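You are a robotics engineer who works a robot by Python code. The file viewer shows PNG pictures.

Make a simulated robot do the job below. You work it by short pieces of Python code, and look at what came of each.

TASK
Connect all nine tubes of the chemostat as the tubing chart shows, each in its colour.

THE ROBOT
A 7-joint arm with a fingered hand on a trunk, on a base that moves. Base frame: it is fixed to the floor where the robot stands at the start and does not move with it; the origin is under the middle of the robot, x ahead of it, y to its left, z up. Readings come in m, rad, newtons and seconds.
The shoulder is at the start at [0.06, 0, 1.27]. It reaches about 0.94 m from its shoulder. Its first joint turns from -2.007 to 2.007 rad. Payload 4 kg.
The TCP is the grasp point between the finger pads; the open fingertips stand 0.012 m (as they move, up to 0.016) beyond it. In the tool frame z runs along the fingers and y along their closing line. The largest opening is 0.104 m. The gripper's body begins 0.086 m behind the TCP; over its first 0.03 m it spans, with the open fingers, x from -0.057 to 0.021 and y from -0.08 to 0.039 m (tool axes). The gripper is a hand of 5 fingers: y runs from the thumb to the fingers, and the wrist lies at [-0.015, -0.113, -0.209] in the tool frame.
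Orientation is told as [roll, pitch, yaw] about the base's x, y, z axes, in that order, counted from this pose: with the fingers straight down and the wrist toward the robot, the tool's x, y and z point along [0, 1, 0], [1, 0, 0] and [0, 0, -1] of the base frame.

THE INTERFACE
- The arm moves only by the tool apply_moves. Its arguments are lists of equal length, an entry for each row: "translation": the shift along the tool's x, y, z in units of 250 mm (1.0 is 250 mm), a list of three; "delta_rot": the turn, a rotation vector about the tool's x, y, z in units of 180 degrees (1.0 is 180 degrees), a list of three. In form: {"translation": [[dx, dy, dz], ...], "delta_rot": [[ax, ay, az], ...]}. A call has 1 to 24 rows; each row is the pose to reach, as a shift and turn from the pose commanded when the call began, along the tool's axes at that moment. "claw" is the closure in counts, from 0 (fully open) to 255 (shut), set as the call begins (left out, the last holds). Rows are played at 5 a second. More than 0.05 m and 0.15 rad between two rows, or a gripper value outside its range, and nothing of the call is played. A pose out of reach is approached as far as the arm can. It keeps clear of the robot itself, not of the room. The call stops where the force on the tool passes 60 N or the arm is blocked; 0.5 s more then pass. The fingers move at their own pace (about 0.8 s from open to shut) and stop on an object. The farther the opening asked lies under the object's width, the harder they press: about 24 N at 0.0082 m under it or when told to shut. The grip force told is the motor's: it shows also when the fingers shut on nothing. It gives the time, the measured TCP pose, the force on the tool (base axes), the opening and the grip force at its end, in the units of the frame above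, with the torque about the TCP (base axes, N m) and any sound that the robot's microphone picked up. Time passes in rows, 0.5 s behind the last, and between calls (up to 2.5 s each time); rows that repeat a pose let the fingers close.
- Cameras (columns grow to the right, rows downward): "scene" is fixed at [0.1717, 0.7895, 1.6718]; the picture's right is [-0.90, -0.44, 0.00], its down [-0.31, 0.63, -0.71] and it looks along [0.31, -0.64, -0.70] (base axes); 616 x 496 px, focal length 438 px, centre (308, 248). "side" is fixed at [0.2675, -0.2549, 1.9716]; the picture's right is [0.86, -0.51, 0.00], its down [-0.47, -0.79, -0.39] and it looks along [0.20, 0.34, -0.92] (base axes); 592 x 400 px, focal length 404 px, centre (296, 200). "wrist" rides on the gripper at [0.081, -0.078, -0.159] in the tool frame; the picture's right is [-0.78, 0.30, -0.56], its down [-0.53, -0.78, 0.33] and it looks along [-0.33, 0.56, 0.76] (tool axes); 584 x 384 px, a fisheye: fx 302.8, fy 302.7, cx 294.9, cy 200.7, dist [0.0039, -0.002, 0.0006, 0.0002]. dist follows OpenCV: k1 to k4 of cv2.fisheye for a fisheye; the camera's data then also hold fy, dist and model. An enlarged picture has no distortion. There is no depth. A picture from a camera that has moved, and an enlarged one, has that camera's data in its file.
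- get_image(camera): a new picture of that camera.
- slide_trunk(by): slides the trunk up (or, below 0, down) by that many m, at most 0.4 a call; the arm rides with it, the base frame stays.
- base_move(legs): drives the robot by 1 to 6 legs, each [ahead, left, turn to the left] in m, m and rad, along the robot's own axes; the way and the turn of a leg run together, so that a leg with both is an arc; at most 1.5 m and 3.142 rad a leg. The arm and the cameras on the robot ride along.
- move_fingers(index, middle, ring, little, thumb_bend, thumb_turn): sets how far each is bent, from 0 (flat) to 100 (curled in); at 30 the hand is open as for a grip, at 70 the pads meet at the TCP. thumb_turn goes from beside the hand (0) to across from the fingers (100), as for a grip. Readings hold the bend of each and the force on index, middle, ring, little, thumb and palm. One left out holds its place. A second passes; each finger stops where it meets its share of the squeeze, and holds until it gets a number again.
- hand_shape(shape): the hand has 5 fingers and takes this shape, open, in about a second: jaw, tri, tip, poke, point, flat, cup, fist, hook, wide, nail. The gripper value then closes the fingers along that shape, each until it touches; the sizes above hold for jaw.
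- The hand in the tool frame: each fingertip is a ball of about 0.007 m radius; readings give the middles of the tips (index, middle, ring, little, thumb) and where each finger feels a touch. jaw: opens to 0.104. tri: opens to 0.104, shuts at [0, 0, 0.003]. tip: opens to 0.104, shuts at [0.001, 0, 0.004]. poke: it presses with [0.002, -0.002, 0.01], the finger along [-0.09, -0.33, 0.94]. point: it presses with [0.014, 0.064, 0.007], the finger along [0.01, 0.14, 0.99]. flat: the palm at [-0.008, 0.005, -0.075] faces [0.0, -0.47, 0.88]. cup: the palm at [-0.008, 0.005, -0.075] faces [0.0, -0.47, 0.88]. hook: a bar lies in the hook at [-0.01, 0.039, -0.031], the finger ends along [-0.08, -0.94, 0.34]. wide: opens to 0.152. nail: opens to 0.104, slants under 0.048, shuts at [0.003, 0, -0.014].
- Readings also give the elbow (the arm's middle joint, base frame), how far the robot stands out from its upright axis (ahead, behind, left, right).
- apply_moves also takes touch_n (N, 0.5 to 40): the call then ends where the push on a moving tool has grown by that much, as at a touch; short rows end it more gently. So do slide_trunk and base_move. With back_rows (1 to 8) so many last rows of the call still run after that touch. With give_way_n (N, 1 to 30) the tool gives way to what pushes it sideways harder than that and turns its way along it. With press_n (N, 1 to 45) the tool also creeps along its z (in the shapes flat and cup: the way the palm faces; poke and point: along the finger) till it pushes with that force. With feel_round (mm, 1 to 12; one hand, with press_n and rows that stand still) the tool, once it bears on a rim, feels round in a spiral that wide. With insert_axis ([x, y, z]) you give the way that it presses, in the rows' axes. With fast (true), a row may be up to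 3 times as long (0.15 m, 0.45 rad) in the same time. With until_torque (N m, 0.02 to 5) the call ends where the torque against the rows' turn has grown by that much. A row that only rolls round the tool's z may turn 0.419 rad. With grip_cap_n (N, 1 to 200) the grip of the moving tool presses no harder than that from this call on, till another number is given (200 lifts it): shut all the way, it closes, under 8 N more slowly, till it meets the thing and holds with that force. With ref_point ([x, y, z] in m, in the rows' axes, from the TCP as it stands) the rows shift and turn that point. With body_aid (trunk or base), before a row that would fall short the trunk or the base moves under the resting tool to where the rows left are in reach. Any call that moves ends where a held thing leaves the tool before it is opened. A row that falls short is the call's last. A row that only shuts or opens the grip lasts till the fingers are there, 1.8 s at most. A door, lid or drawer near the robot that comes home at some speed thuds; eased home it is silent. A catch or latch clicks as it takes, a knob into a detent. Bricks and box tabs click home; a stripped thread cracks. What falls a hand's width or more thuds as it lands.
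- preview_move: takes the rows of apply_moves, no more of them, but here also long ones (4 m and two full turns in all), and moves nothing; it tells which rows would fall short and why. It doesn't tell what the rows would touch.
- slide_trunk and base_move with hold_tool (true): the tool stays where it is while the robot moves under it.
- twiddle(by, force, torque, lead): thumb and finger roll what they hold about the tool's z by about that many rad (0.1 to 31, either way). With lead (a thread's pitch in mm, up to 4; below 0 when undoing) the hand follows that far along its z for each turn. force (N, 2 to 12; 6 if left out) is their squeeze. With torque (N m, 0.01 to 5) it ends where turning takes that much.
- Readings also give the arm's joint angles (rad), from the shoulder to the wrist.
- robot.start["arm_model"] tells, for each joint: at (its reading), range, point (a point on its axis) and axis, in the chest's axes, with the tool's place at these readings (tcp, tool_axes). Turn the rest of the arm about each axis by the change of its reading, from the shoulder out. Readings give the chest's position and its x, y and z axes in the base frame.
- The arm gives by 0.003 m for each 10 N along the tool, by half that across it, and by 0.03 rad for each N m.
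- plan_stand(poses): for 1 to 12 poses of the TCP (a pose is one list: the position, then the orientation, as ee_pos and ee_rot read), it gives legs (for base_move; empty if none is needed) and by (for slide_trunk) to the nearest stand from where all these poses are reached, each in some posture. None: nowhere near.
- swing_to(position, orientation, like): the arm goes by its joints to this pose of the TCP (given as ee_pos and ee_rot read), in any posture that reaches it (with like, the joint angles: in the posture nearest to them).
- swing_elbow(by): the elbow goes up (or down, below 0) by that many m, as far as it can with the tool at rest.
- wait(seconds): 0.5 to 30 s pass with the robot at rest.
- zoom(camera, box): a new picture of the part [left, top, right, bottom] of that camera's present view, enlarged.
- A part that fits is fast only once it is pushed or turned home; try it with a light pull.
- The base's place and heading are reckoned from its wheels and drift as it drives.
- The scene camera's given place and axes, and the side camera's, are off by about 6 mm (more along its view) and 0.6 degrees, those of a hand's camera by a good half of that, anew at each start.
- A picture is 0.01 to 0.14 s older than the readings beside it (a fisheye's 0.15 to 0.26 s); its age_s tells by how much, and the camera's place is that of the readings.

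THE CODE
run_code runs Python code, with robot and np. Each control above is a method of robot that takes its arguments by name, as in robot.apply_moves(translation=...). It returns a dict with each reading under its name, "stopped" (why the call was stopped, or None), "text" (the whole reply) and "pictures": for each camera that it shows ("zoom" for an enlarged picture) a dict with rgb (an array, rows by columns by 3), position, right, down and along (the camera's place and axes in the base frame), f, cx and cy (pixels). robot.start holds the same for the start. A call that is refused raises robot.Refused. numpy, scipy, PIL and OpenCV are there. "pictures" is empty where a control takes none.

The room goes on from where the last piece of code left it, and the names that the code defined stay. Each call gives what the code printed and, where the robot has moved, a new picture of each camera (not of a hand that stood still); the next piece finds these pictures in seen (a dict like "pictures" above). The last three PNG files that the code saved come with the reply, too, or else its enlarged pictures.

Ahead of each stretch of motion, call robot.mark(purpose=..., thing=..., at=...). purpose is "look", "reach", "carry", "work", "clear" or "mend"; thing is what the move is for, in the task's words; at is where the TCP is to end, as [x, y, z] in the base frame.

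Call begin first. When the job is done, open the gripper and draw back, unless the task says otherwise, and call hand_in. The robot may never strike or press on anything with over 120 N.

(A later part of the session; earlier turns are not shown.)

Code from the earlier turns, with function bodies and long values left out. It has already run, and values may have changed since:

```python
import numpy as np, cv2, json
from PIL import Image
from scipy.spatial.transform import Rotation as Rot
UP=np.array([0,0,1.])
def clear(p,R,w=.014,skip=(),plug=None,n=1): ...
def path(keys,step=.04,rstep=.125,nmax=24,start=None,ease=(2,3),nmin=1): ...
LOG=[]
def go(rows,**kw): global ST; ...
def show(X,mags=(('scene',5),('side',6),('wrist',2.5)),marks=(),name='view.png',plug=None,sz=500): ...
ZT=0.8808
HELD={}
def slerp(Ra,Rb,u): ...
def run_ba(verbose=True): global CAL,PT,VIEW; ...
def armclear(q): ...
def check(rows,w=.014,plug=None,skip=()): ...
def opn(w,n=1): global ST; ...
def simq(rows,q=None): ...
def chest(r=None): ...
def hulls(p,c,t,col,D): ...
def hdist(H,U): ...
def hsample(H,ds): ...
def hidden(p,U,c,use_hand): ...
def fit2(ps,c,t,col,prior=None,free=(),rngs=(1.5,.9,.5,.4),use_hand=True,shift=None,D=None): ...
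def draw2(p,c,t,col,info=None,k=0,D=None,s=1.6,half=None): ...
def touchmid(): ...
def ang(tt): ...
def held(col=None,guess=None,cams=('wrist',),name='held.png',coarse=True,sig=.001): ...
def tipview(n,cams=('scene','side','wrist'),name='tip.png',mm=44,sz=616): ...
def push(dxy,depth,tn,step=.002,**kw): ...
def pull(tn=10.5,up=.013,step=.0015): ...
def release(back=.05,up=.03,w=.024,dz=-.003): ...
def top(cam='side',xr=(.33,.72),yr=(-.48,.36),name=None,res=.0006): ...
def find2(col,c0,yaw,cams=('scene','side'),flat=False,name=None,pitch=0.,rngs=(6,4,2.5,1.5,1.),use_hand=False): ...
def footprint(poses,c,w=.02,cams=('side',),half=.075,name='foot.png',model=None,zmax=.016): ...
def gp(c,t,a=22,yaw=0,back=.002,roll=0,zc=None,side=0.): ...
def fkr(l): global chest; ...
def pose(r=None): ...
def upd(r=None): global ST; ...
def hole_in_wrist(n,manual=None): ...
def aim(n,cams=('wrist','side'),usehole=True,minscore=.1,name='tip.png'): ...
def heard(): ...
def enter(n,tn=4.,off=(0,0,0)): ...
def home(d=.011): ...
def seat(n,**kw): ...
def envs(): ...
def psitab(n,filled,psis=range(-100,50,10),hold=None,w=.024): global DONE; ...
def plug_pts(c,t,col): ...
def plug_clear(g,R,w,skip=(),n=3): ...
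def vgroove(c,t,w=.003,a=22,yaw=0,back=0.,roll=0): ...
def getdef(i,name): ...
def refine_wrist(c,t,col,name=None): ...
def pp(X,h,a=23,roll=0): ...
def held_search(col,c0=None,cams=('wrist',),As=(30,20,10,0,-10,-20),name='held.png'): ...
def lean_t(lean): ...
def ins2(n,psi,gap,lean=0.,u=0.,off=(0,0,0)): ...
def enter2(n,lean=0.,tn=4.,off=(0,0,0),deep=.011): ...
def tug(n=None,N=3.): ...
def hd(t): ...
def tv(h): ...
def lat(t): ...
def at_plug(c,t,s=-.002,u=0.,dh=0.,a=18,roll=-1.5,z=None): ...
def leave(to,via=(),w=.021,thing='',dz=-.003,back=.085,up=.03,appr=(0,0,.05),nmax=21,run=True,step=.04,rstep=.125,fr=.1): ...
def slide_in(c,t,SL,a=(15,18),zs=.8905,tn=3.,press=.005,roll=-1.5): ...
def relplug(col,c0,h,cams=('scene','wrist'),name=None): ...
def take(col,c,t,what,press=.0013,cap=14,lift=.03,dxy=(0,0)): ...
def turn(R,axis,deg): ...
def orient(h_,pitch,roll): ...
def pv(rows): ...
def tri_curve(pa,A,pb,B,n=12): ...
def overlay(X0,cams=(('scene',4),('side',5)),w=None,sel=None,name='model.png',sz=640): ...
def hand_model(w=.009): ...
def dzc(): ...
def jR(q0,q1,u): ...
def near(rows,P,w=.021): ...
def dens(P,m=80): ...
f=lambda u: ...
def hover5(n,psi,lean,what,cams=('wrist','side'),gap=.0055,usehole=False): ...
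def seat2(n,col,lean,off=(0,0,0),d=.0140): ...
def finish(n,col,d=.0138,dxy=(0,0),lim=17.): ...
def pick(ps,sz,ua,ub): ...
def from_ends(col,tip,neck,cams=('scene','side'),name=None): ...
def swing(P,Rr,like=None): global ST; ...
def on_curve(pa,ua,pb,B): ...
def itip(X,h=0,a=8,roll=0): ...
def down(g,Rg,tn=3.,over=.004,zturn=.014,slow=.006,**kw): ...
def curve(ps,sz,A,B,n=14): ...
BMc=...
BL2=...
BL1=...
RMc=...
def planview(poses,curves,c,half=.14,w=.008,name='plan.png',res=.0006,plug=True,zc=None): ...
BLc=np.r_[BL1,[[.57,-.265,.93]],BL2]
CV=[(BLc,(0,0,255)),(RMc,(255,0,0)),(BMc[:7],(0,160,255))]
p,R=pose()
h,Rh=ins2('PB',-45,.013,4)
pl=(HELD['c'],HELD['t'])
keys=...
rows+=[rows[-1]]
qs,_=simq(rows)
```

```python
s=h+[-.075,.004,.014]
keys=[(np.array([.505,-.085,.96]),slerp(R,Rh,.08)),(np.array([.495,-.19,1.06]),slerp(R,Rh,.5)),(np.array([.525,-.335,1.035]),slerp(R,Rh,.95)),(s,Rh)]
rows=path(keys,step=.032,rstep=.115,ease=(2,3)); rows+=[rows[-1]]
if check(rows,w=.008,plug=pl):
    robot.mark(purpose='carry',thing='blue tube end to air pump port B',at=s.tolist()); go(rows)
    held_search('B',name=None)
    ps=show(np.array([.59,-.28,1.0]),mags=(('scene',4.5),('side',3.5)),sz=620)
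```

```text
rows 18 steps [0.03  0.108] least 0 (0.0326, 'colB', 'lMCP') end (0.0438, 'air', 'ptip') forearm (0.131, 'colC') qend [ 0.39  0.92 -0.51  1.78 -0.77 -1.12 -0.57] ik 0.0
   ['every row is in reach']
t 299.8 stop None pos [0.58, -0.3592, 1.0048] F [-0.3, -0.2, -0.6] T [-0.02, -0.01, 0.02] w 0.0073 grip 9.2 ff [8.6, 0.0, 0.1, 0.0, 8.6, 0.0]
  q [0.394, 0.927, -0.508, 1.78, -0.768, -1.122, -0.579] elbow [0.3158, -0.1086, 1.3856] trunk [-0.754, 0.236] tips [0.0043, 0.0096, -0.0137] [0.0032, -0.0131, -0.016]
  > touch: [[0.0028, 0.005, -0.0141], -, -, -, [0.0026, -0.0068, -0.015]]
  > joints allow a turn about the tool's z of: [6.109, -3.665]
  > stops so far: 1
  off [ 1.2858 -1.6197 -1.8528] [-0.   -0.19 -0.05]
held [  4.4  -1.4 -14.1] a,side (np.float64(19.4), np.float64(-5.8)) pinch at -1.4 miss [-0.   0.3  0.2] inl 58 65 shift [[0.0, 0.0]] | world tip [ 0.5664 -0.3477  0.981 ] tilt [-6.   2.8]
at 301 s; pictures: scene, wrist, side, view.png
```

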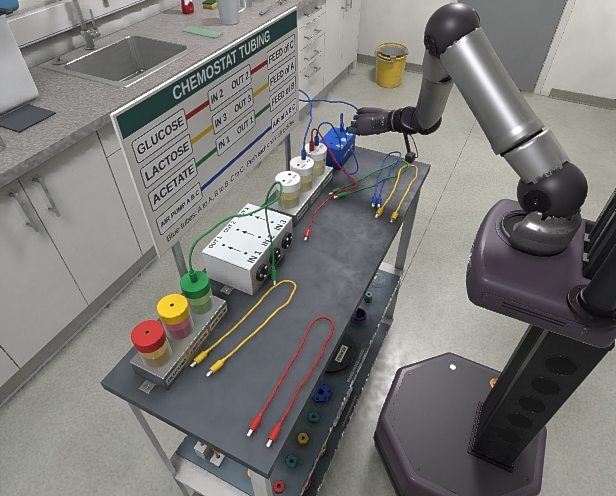

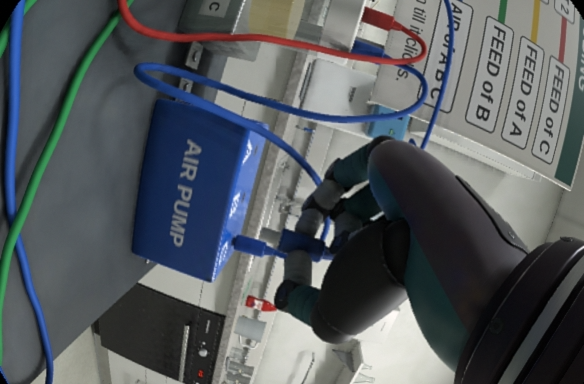

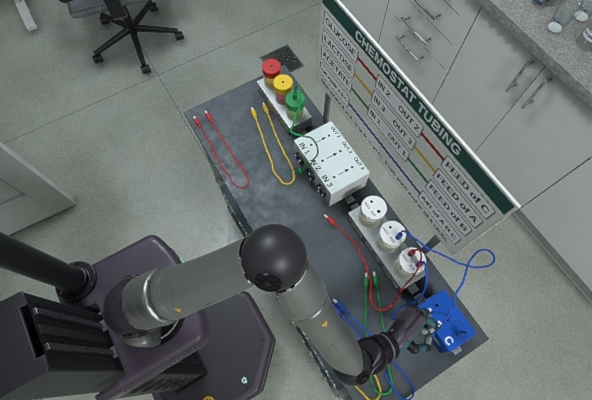

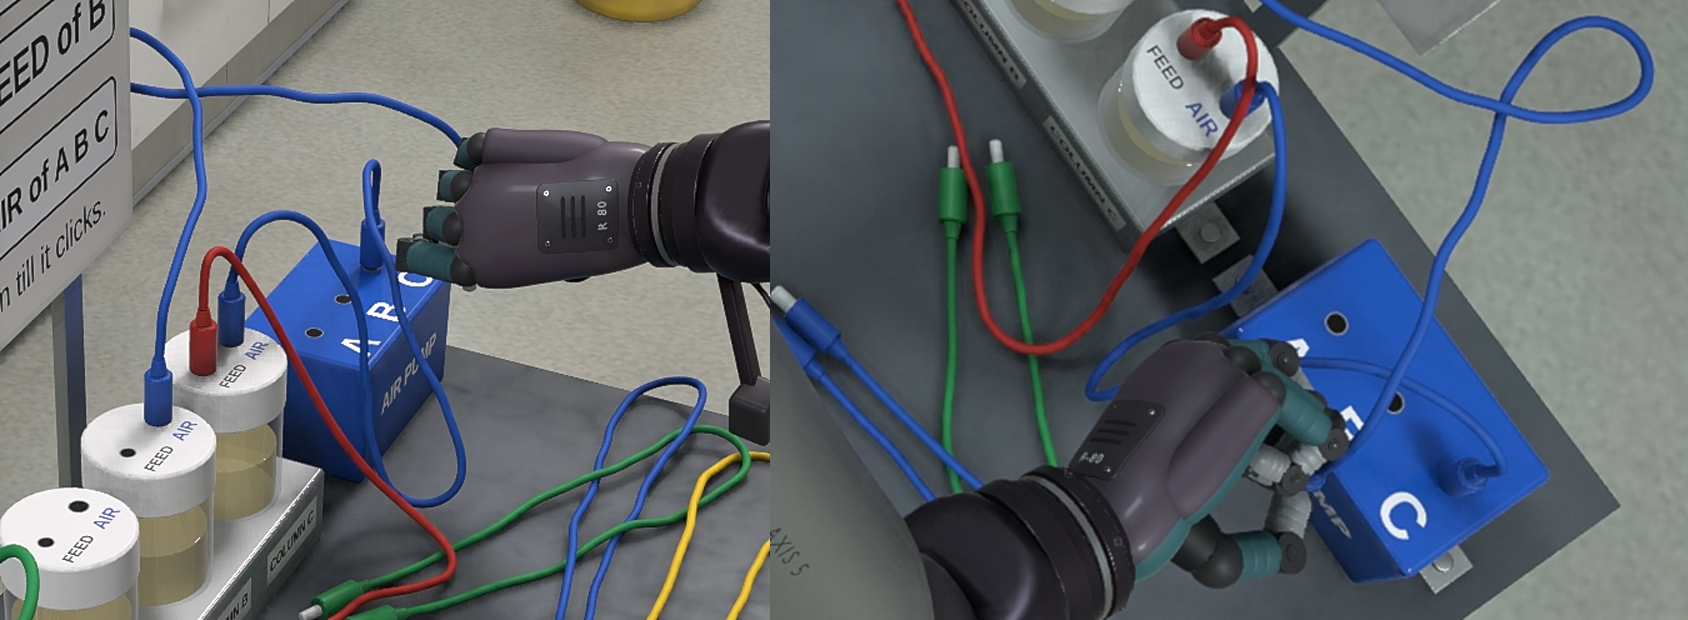

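```python
p,R=pose(); h,Rh=ins2('PB',-45,.007,3); pl=(HELD['c'],HELD['t'])
rows=path([(h+[-.02,0,.006],Rh),(h,Rh)],step=.014,rstep=.06,ease=(1,3)); rows+=[rows[-1]]
if check(rows,w=.008,plug=pl):
    robot.mark(purpose='carry',thing='blue tube end to air pump port B',at=h.tolist()); go(rows)
    held_search('B',name=None); e=aim('PB',cams=('wrist','side'),usehole=False)
    ps=show(PT['PB']+[0,.02,.02],mags=(('scene',6),('side',6)),sz=560)
```

```text
rows 9 steps [0.013 0.016] least 7 (0.007, 'air', 'ptip') end (0.007, 'air', 'ptip') forearm (0.127, 'table') qend [ 0.37  1.06 -0.44  1.56 -0.62 -1.04 -0.6 ] ik 0.0001
   ['every row is in reach']
t 302.8 stop None pos [0.6538, -0.3609, 0.9865] F [-0.5, -0.3, -0.8] T [-0.02, 0.03, 0.01] w 0.0075 grip 9.2 ff [8.7, 0.0, 0.1, 0.1, 8.8, 0.1]
  q [0.368, 1.054, -0.443, 1.573, -0.625, -1.038, -0.593] elbow [0.3456, -0.1083, 1.3454] trunk [-0.754, 0.236] tips [0.0043, 0.0096, -0.0137] [0.0025, -0.0123, -0.016]
  > touch: [[0.0042, 0.0055, -0.0151], -, -, -, [0.0029, -0.0081, -0.0152]]
  > joints allow a turn about the tool's z of: [5.934, -3.665]
  > stops so far: 1
  off [-0.9364  0.7186  0.1789] [ 0.06  0.15 -0.03]
held [  4.2  -1.1 -13.6] a,side (np.float64(19.3), np.float64(-5.1)) pinch at -1.3 miss [ 0.2 -0.  -0.6] inl 67 71 shift [[-0.0, 0.0]] | world tip [ 0.6423 -0.3497  0.9636] tilt [-1.7  2.8]
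held [  4.2  -1.1 -13.5] a,side (np.float64(19.3), np.float64(-5.1)) pinch at -1.3 miss [ 0.2 -0.  -0.6] inl 71 72 shift [[-0.0, 0.0]] | world tip [ 0.6423 -0.3497  0.9635] tilt [-1.7  2.8]
all views: moved [0.1 0.  0.3] points [74, 5] inl 69 79 shift [[-0.3, -0.0], [0.1, -0.1]]
tip to port mm [ 0.7 -1.5 -8. ] tilt [-2.   2.9]
at 303 s; pictures: scene, wrist, side, tip.png, view.png
```

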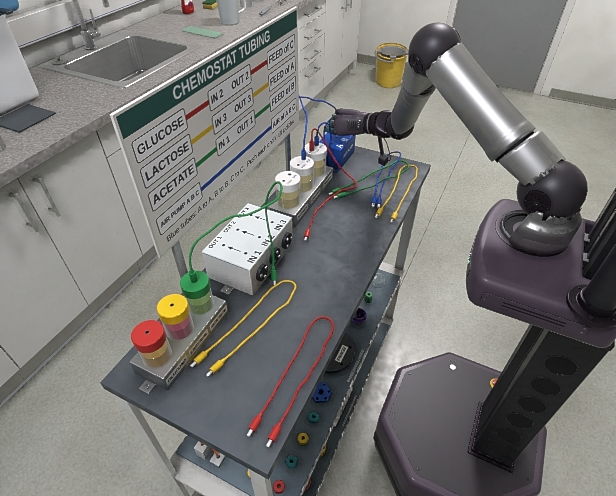

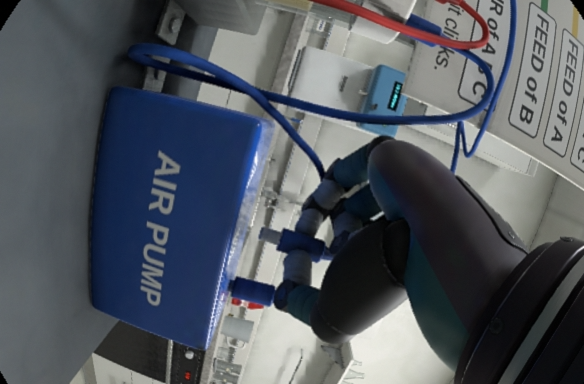

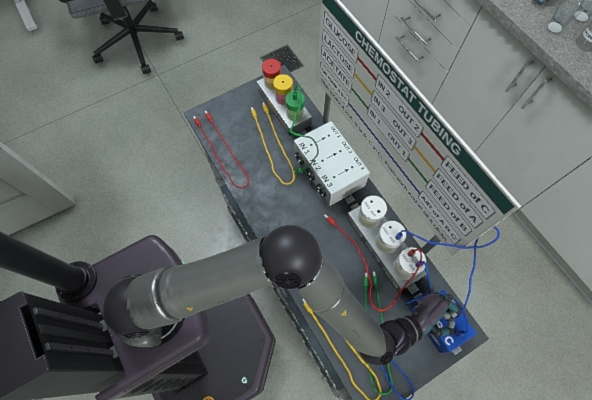

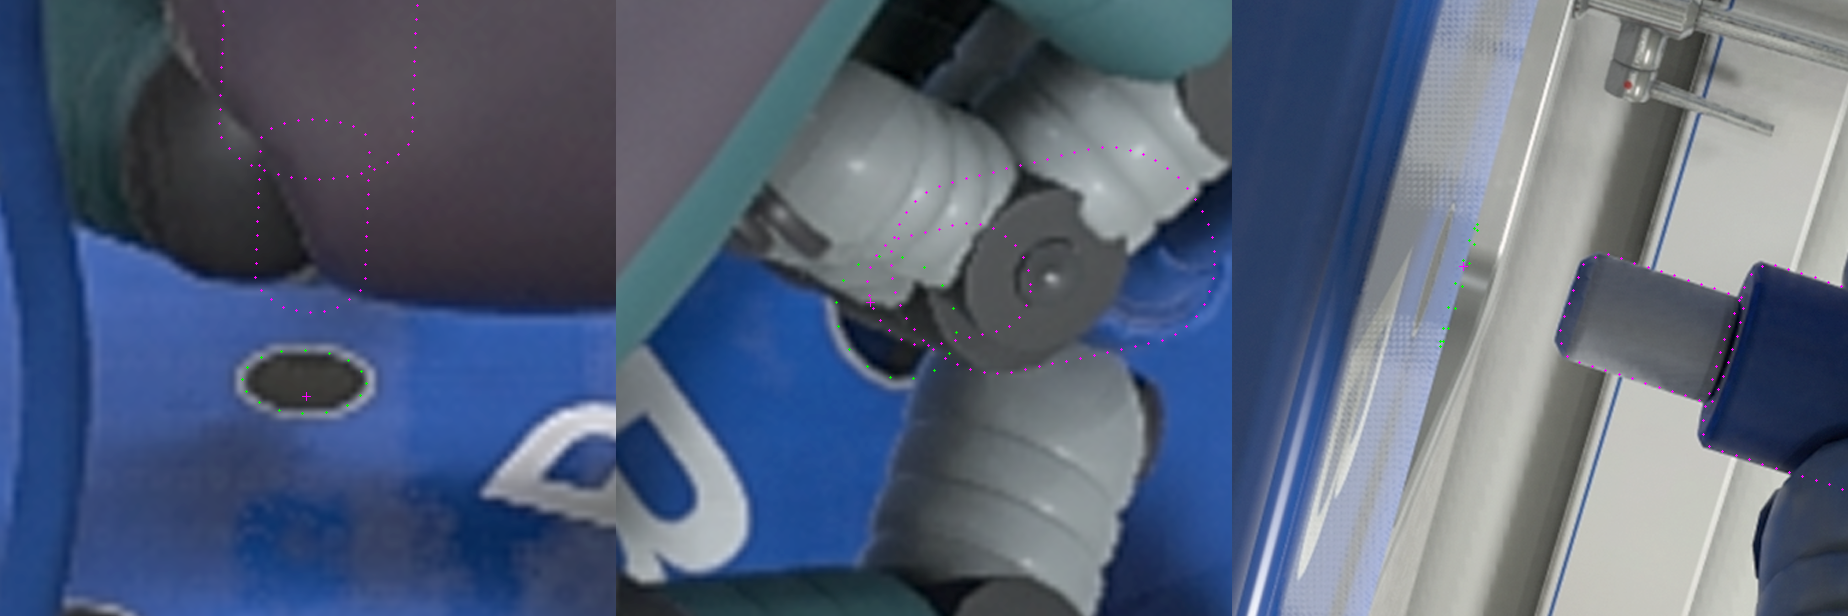

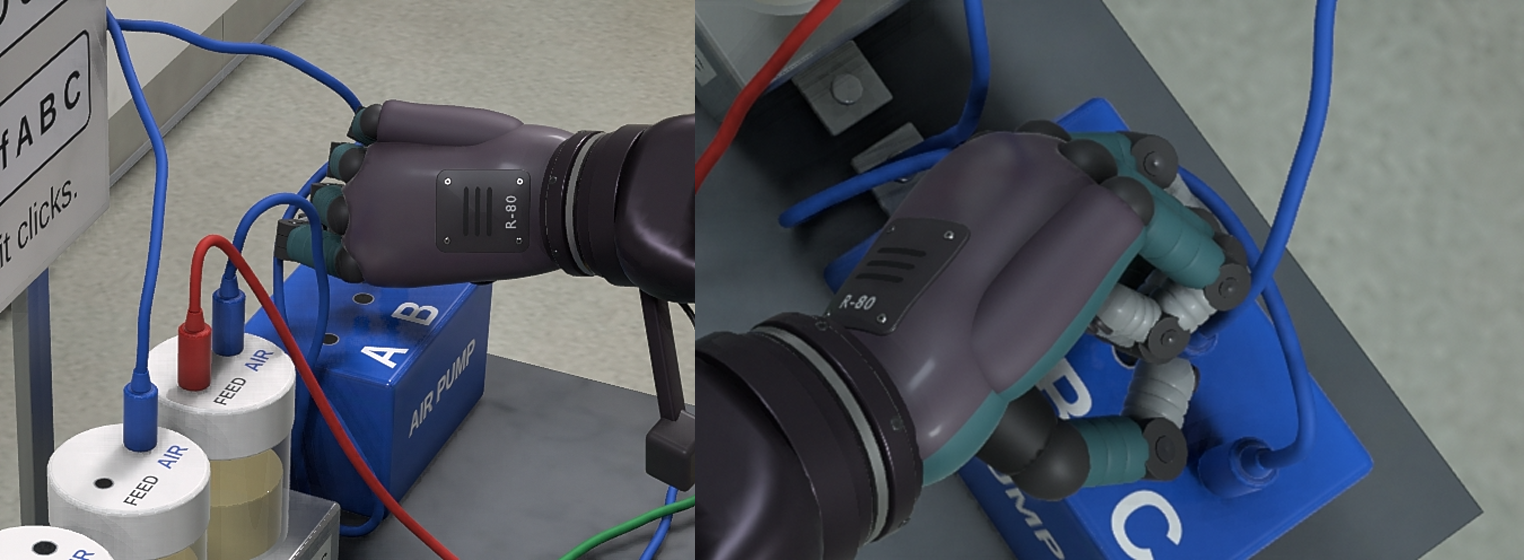

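```python
ok=seat2('PB','B',3)
```

```text
t 305.2 stop stopped in row 9: the force on the tool changed by as much as was asked; the commanded pose now lies on the row's line, as far along as the tool got pos [0.6578, -0.36, 0.9747] F [4.4, 1.8, 0.6] T [0.07, -0.11, 0.0] w 0.0061 grip 14.7 ff [16.9, 0.0, 0.0, 0.0, 11.2, 0.0]
  q [0.37, 1.091, -0.435, 1.559, -0.593, -1.061, -0.627] elbow [0.3514, -0.1109, 1.3362] trunk [-0.754, 0.236] tips [0.0116, 0.0085, -0.0135] [0.0037, -0.0115, -0.0157]
  > touch: [[0.0118, 0.003, -0.0112], -, -, -, [0.0042, -0.0071, -0.016]]
  > joints allow a turn about the tool's z of: [5.76, -3.491]
  > stops so far: 1
  > stopped in row 9: the force on the tool changed by as much as was asked; the commanded pose now lies on the row's line, as far along as the tool got
  off [4.2249 0.8548 6.2811] [ 0.03 -0.53  0.13]
depth mm 4.6
t 307.2 stop None pos [0.6533, -0.3602, 0.967] F [-3.4, 1.7, 12.6] T [0.16, 0.13, 0.01] w 0.006 grip 19.9 ff [18.7, 0.0, 0.0, 0.1, 20.2, 0.0]
  q [0.374, 1.114, -0.433, 1.548, -0.581, -1.068, -0.637] elbow [0.35, -0.1128, 1.3294] trunk [-0.754, 0.236] tips [0.0042, 0.0082, -0.0133] [-0.0001, -0.012, -0.0157]
  > touch: [[0.0042, 0.0043, -0.0122], -, -, -, [0.0, -0.0065, -0.016]]
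  > joints allow a turn about the tool's z of: [5.585, -3.491]
  > stops so far: 1
  off [-2.791  -1.3232  5.9243] [-0.19 -0.05 -0.07]
  sank 7.3
snapped False {'PC': 'B', 'AC': 'B', 'FC': 'R', 'ACE': 'G', 'AB': 'B'}
at 307 s; pictures: scene, wrist, side, tip.png
```

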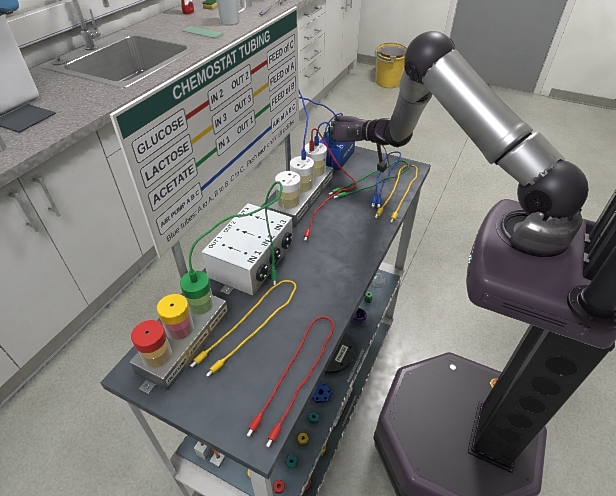

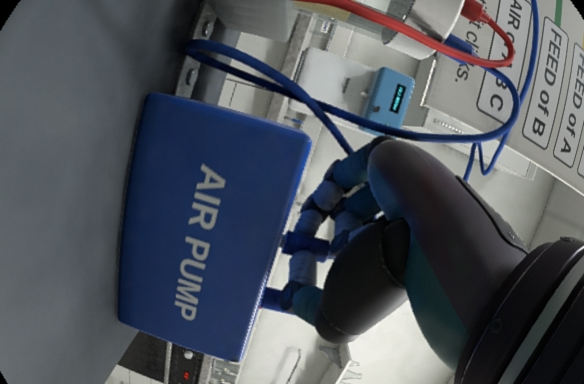

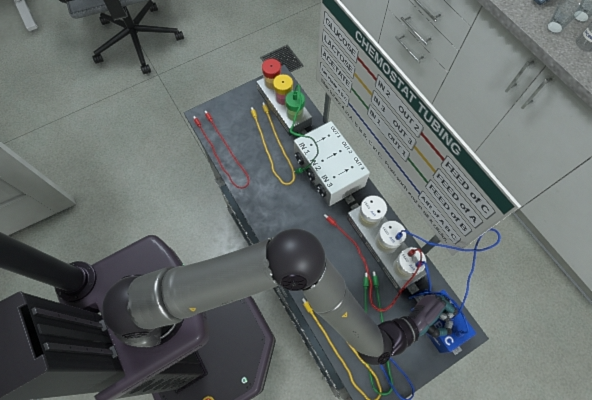

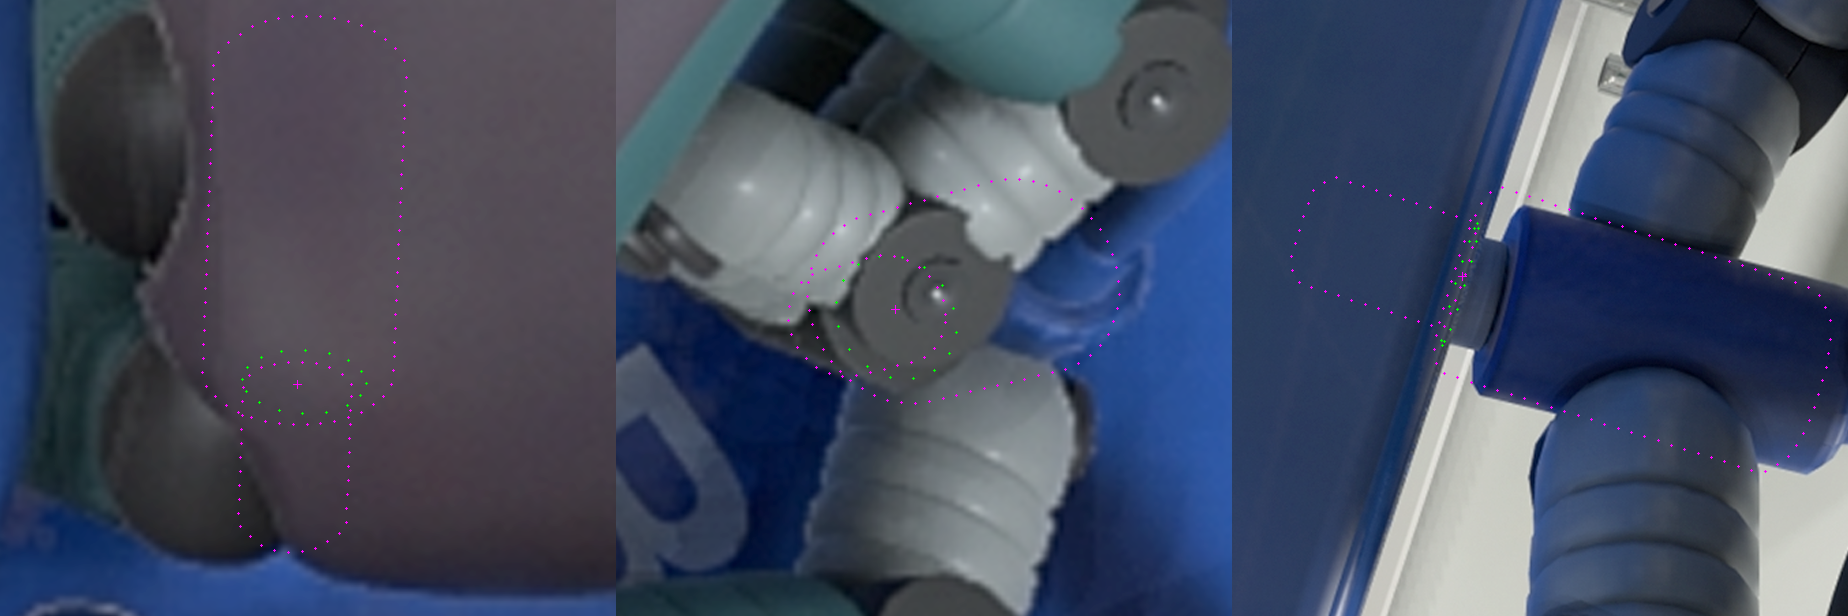

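```python
ok=finish('PB','B',.0120,dxy=(-.0008,.0004),lim=20)
```

```text
t 309.0 stop stopped in row 6: the force on the tool changed by as much as was asked; the commanded pose now lies on the row's line, as far along as the tool got pos [0.6551, -0.3611, 0.9674] F [-1.8, 1.9, 3.6] T [0.03, -0.02, 0.01] w 0.0059 grip 20.5 ff [20.4, 0.0, 0.0, 0.1, 21.5, 0.1]
  q [0.372, 1.112, -0.433, 1.553, -0.581, -1.068, -0.641] elbow [0.35, -0.1128, 1.3294] trunk [-0.754, 0.236] tips [0.0042, 0.0082, -0.0133] [-0.0009, -0.0103, -0.0164]
  > touch: [[0.0041, 0.0048, -0.0132], -, -, -, [-0.0003, -0.0069, -0.0157]]
  > joints allow a turn about the tool's z of: [5.585, -3.491]
  > stops so far: 1
  > stopped in row 6: the force on the tool changed by as much as was asked; the commanded pose now lies on the row's line, as far along as the tool got
  off [ 1.5774 -0.6545 11.5149] [-0.12  0.07  0.03]
  sank 0.3
snapped False {'PC': 'B', 'AC': 'B', 'FC': 'R', 'ACE': 'G', 'AB': 'B'}
at 309 s; pictures: scene, wrist, side, tip.png
```

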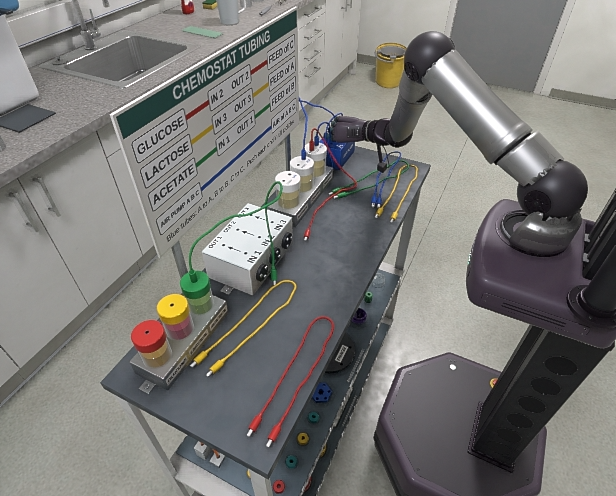

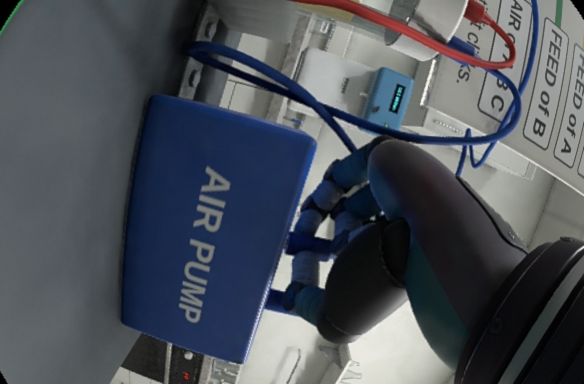

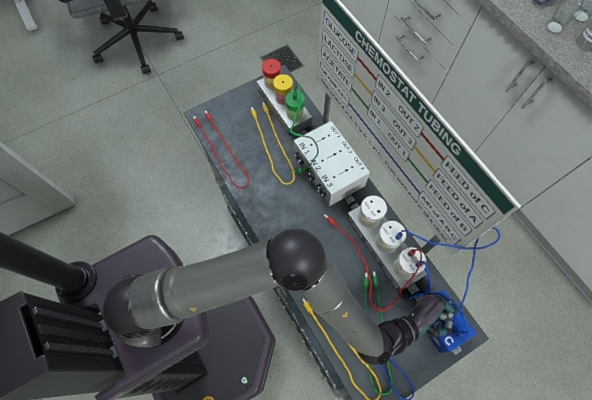

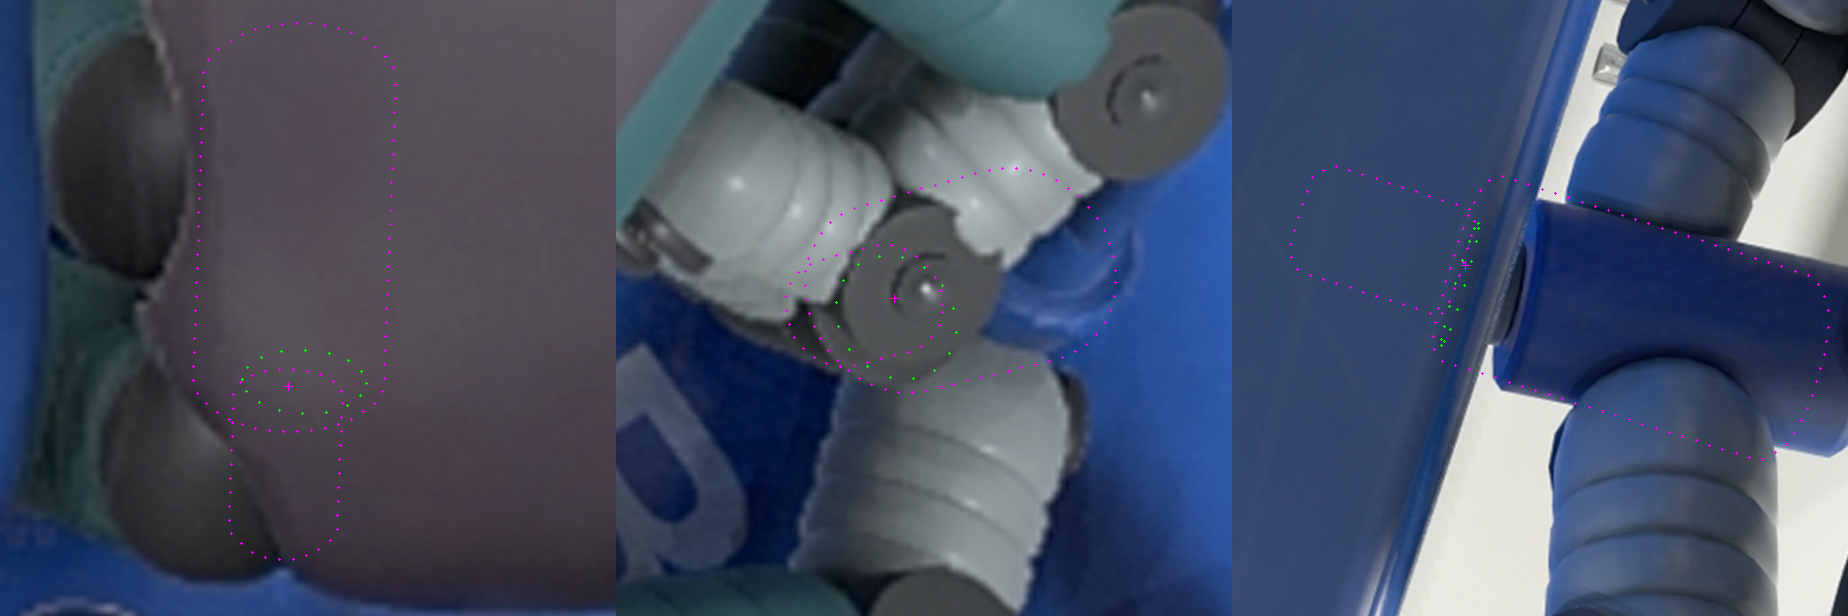

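```python
print(LOG[-1]['text']); print(LOG[-2]['text'])
c,t=held('B',guess=(HELD['c']-.004*HELD['t'],HELD['t']),coarse=True)
print(c+.013*t-PT['PB'])
ps=show(PT['PB']+[0,.0,.02],mags=(('scene',6),('side',6),('wrist',2.5)),sz=500)
```

```text
time: 309.0
ee_pos: [0.6551, -0.3611, 0.9674]
ee_rot: [-1.197, -0.095, 0.748]
contact_force: [-1.8, 1.9, 3.6]
torque: [0.03, -0.02, 0.01]
width: 0.0059
grasp_force: 20.5
shape: nail
bend: [75.0, 100.0, 100.0, 100.0, 50.0, 100.0]
finger forces: [20.4, 0.0, 0.0, 0.1, 21.5, 0.1]
fingertips: [[0.0042, 0.0082, -0.0133], [-0.009, -0.0016, -0.0593], [-0.0255, -0.0051, -0.0655], [-0.0365, -0.0056, -0.0697], [-0.0009, -0.0103, -0.0164]]
touch: [[0.0041, 0.0048, -0.0132], -, -, -, [-0.0003, -0.0069, -0.0157]]
joint angles: [0.372, 1.112, -0.433, 1.553, -0.581, -1.068, -0.641]
elbow: [0.35, -0.1128, 1.3294]
joints allow a turn about the tool's z of: [5.585, -3.491]
trunk travel left (down, up): [-0.754, 0.236]
robot x, y, heading: [-0.0033, 0.0017, 0.003]
stands out: [0.673, 0.276, 0.276, 0.383]
chest position: [0.0015, -0.0002, 1.1747]
chest axes: [[1.0, 0.0, -0.0012], [0.0, 1.0, 0.0], [0.0012, 0.0, 1.0]]
stops so far: 1
stopped in row 6: the force on the tool changed by as much as was asked; the commanded pose now lies on the row's line, as far along as the tool got
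time: 307.2
ee_pos: [0.6533, -0.3602, 0.967]
ee_rot: [-1.195, -0.096, 0.747]
contact_force: [-3.4, 1.7, 12.6]
torque: [0.16, 0.13, 0.01]
width: 0.006
grasp_force: 19.9
shape: nail
bend: [75.0, 100.0, 100.0, 100.0, 50.0, 100.0]
finger forces: [18.7, 0.0, 0.0, 0.1, 20.2, 0.0]
fingertips: [[0.0042, 0.0082, -0.0133], [-0.009, -0.0016, -0.0593], [-0.0255, -0.0051, -0.0655], [-0.0365, -0.0056, -0.0697], [-0.0001, -0.012, -0.0157]]
touch: [[0.0042, 0.0043, -0.0122], -, -, -, [0.0, -0.0065, -0.016]]
joint angles: [0.374, 1.114, -0.433, 1.548, -0.581, -1.068, -0.637]
elbow: [0.35, -0.1128, 1.3294]
joints allow a turn about the tool's z of: [5.585, -3.491]
trunk travel left (down, up): [-0.754, 0.236]
robot x, y, heading: [-0.0033, 0.0017, 0.003]
stands out: [0.673, 0.276, 0.276, 0.384]
chest position: [0.0013, -0.0002, 1.1738]
chest axes: [[1.0, 0.0, -0.0005], [0.0, 1.0, -0.0003], [0.0005, 0.0003, 1.0]]
stops so far: 1
held [  0.2  -0.2 -15.2] a,side (np.float64(26.4), np.float64(-7.8)) pinch at 3.8 miss [ 0.3 -0.7 -0.8] inl 31 37 shift [[0.0, 0.0]] | world tip [ 0.6449 -0.3523  0.9476] tilt [ 1.5 -5.2]
[ 0.0017 -0.0001  0.0038]
at 309 s; pictures: held.png, view.png
```

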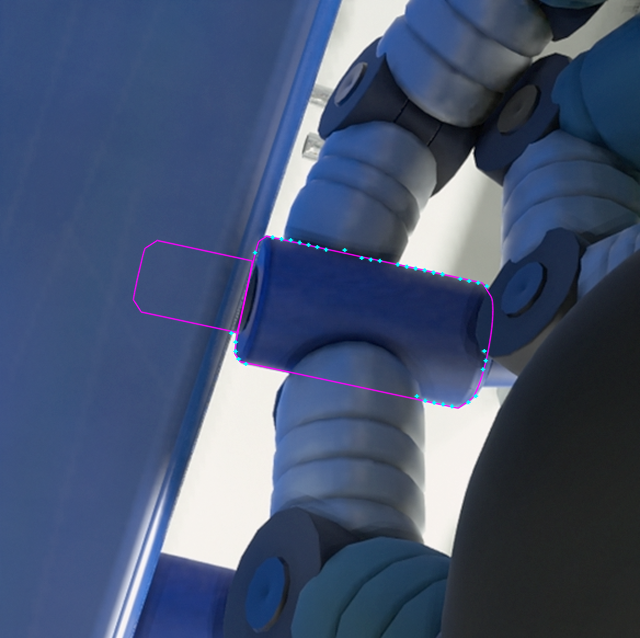

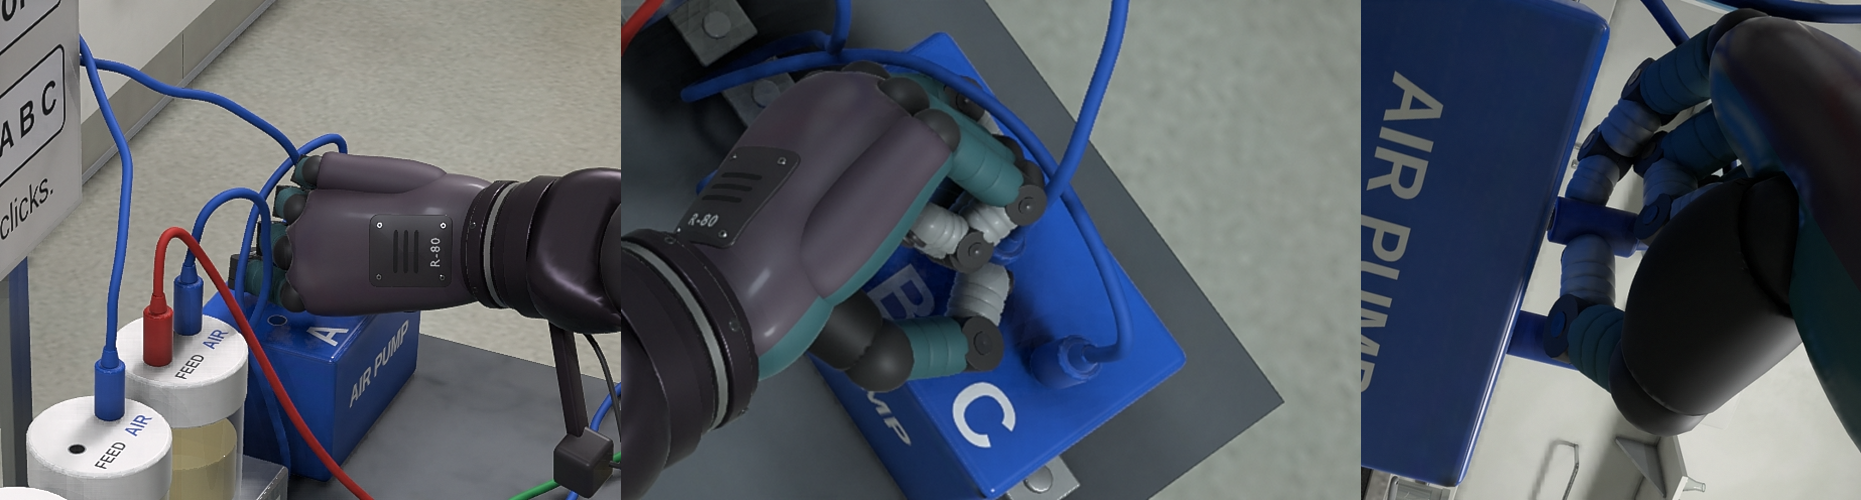

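```python
def upright(n,k=1.):
    "pose that turns the held plug upright about its part in the hole"
    p,R=pose(); c,t=p+R@HELD['c'],R@HELD['t']; ax=np.cross(t,-UP); Q=Rot.from_rotvec(k*ax/np.linalg.norm(ax)*np.arcsin(np.linalg.norm(ax))).as_matrix()
    piv=c+.021*t; return piv+Q@(p-piv),Q@R
p,R=pose(); g,Rg=upright('PB'); print((g-p)*1000,clear(g-[0,0,.004],Rg,.006,n=4))
rows=[(p+(g-p)*.5+[0,0,.0005],slerp(R,Rg,.5)),(g+[0,0,.0005],Rg)]+[(g-[0,0,d],Rg) for d in np.arange(.001,.0112,.0017)]
robot.mark(purpose='work',thing='push the tube end home in air pump port B',at=(g-[0,0,.004]).tolist())
go(rows,touch_n=16,grip_cap_n=22); print(heard()); tipview('PB')
```

```text
[ 0.3922 -1.3687 -1.0487] [(-0.0006, 'air', 'tIP'), (0.0173, 'plugPC', 'ttip'), (0.0213, 'neckPC', 'ttip'), (0.0459, 'table', 'cam')]
t 311.5 stop stopped in row 9: the force on the tool changed by as much as was asked; the commanded pose now lies on the row's line, as far along as the tool got pos [0.6549, -0.3605, 0.965] F [-2.0, 1.2, 5.6] T [0.04, 0.04, 0.04] w 0.0052 grip 22.1 ff [21.8, 0.0, 0.0, 0.0, 24.0, 0.0]
  q [0.4, 1.101, -0.419, 1.531, -0.661, -1.042, -0.52] elbow [0.3484, -0.1238, 1.3314] trunk [-0.754, 0.236] tips [0.0042, 0.0082, -0.0133] [-0.0016, -0.0117, -0.0171]
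  > touch: [[0.0024, 0.005, -0.014], -, -, -, [-0.0007, -0.0071, -0.016]]
  > joints allow a turn about the tool's z of: [5.934, -3.665]
  > stops so far: 1
  > stopped in row 9: the force on the tool changed by as much as was asked; the commanded pose now lies on the row's line, as far along as the tool got
  off [-0.2555  0.3836  9.8312] [ 0.03 -0.31  0.26]
[]
at 312 s; pictures: scene, wrist, side, tip.png
```

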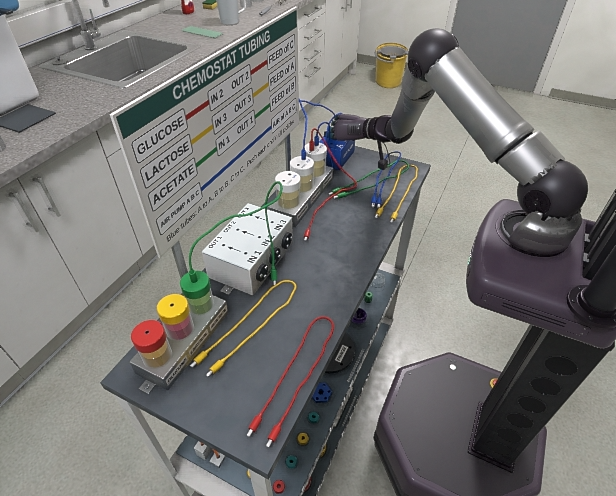

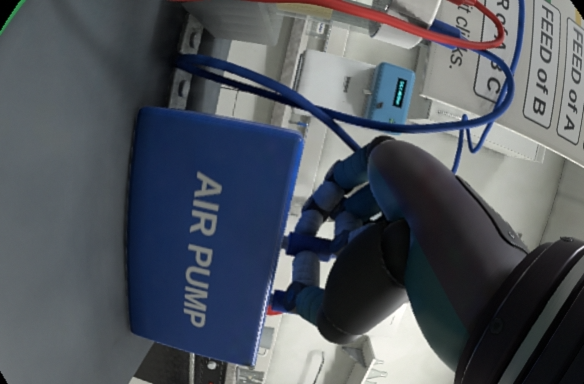

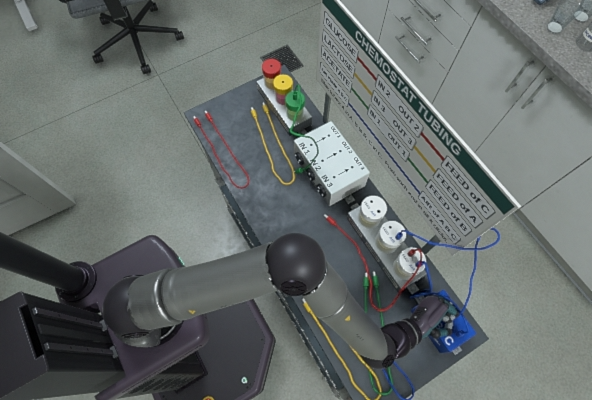

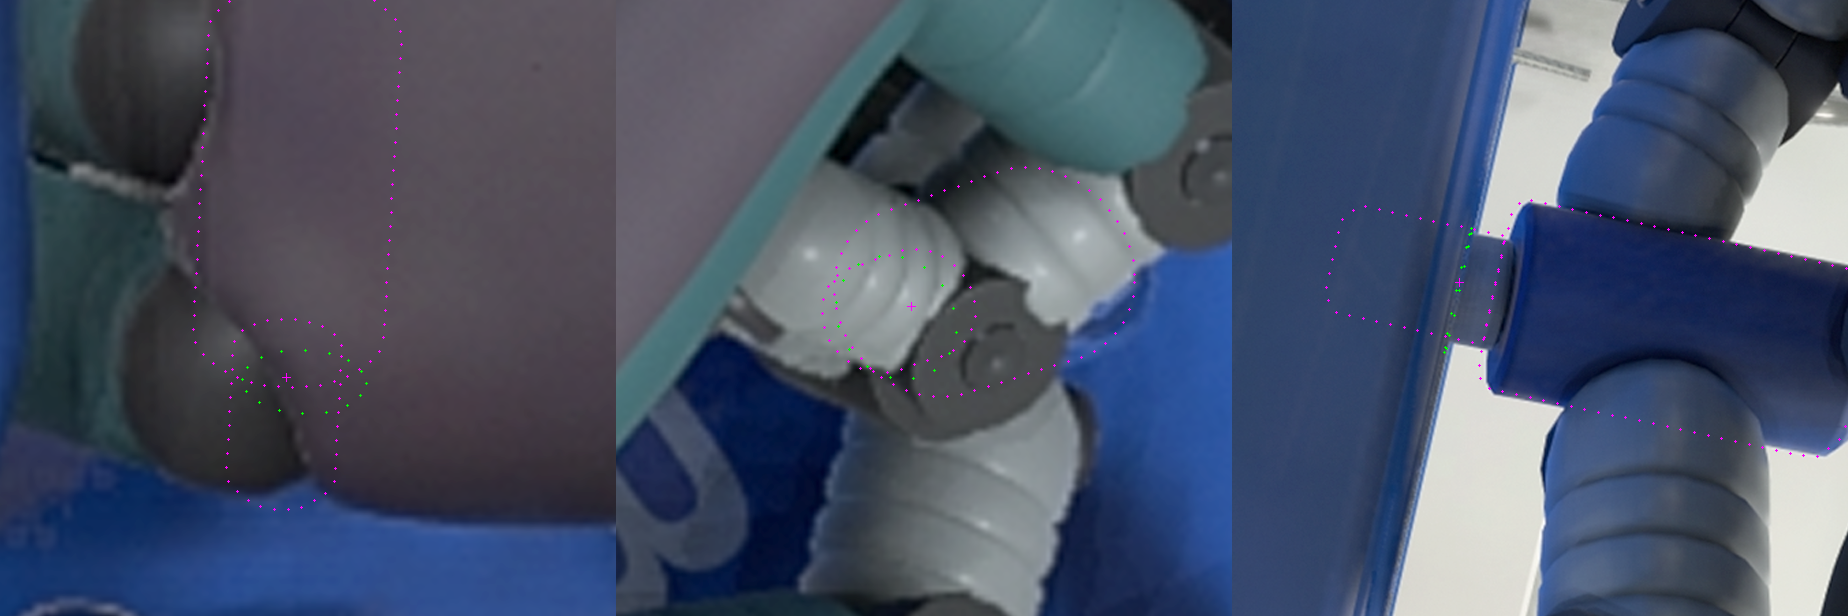

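```python
def press(dxy,dz,n=4,hold=2,**kw):
    p,R=pose(); rows=[(p+np.r_[np.array(dxy)*min(1,(i+1)/2),-dz*(i+1)/n],R) for i in range(n)]; rows+=[rows[-1]]*hold
    z0=p[2]; go(rows,**kw); print('  sank',round((z0-pose()[0][2])*1000,1),heard())
press((-.0018,.001),.0065)
```

```text
t 312.8 stop None pos [0.6537, -0.3595, 0.9634] F [0.4, -0.3, 13.6] T [0.11, 0.08, 0.03] w 0.0052 grip 21.6 ff [21.8, 0.0, 0.0, 0.0, 22.7, 0.1]
  q [0.396, 1.101, -0.419, 1.531, -0.658, -1.033, -0.518] elbow [0.3478, -0.1209, 1.334] trunk [-0.754, 0.236] tips [0.0042, 0.0082, -0.0133] [-0.0016, -0.0117, -0.0171]
  > mean force: [0.37, 0.1, 13.7]
  > touch: [[0.0024, 0.0062, -0.0127], -, -, -, [-0.0012, -0.0064, -0.0166]]
  > joints allow a turn about the tool's z of: [5.934, -3.665]
  > stops so far: 1
  off [ 1.9309 -0.0596  4.758 ] [ 0.16  0.27 -0.34]
  sank 1.4 []
at 313 s; pictures: scene, wrist, side
```

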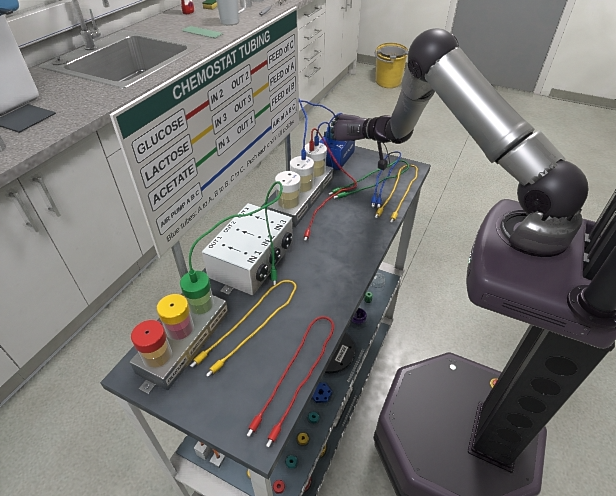

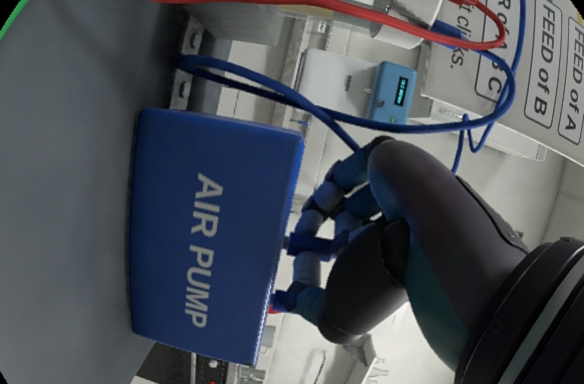

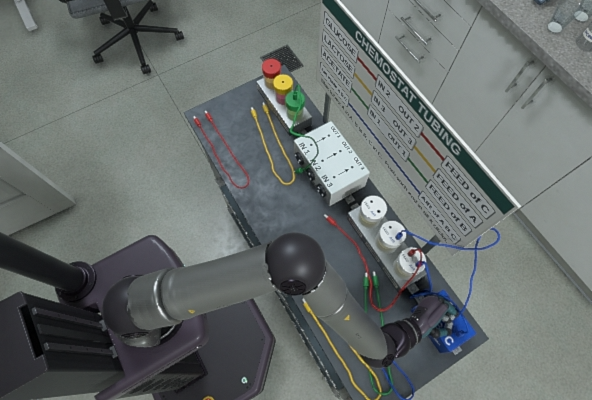

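```python
press((0,0),.004,n=3,hold=2); tipview('PB')
```

```text
t 313.9 stop None pos [0.6532, -0.3602, 0.9606] F [0.3, -0.8, 13.4] T [0.14, 0.1, 0.05] w 0.0053 grip 22.0 ff [21.4, 0.0, 0.0, 0.1, 22.8, 0.0]
  q [0.398, 1.11, -0.417, 1.529, -0.651, -1.037, -0.524] elbow [0.3492, -0.1202, 1.3295] trunk [-0.754, 0.236] tips [0.0042, 0.0082, -0.0133] [-0.0016, -0.0117, -0.0171]
  > mean force: [0.16, -0.29, 13.07]
  > touch: [[0.003, 0.0051, -0.0128], -, -, -, [-0.0005, -0.0075, -0.0162]]
  > joints allow a turn about the tool's z of: [5.76, -3.665]
  > heard: snap
  > stops so far: 1
  off [-0.241  -0.8528  0.2712] [ 0.    0.   -0.04]
  sank 3.9 ['heard: snap']
at 314 s; pictures: scene, wrist, side, tip.png
```

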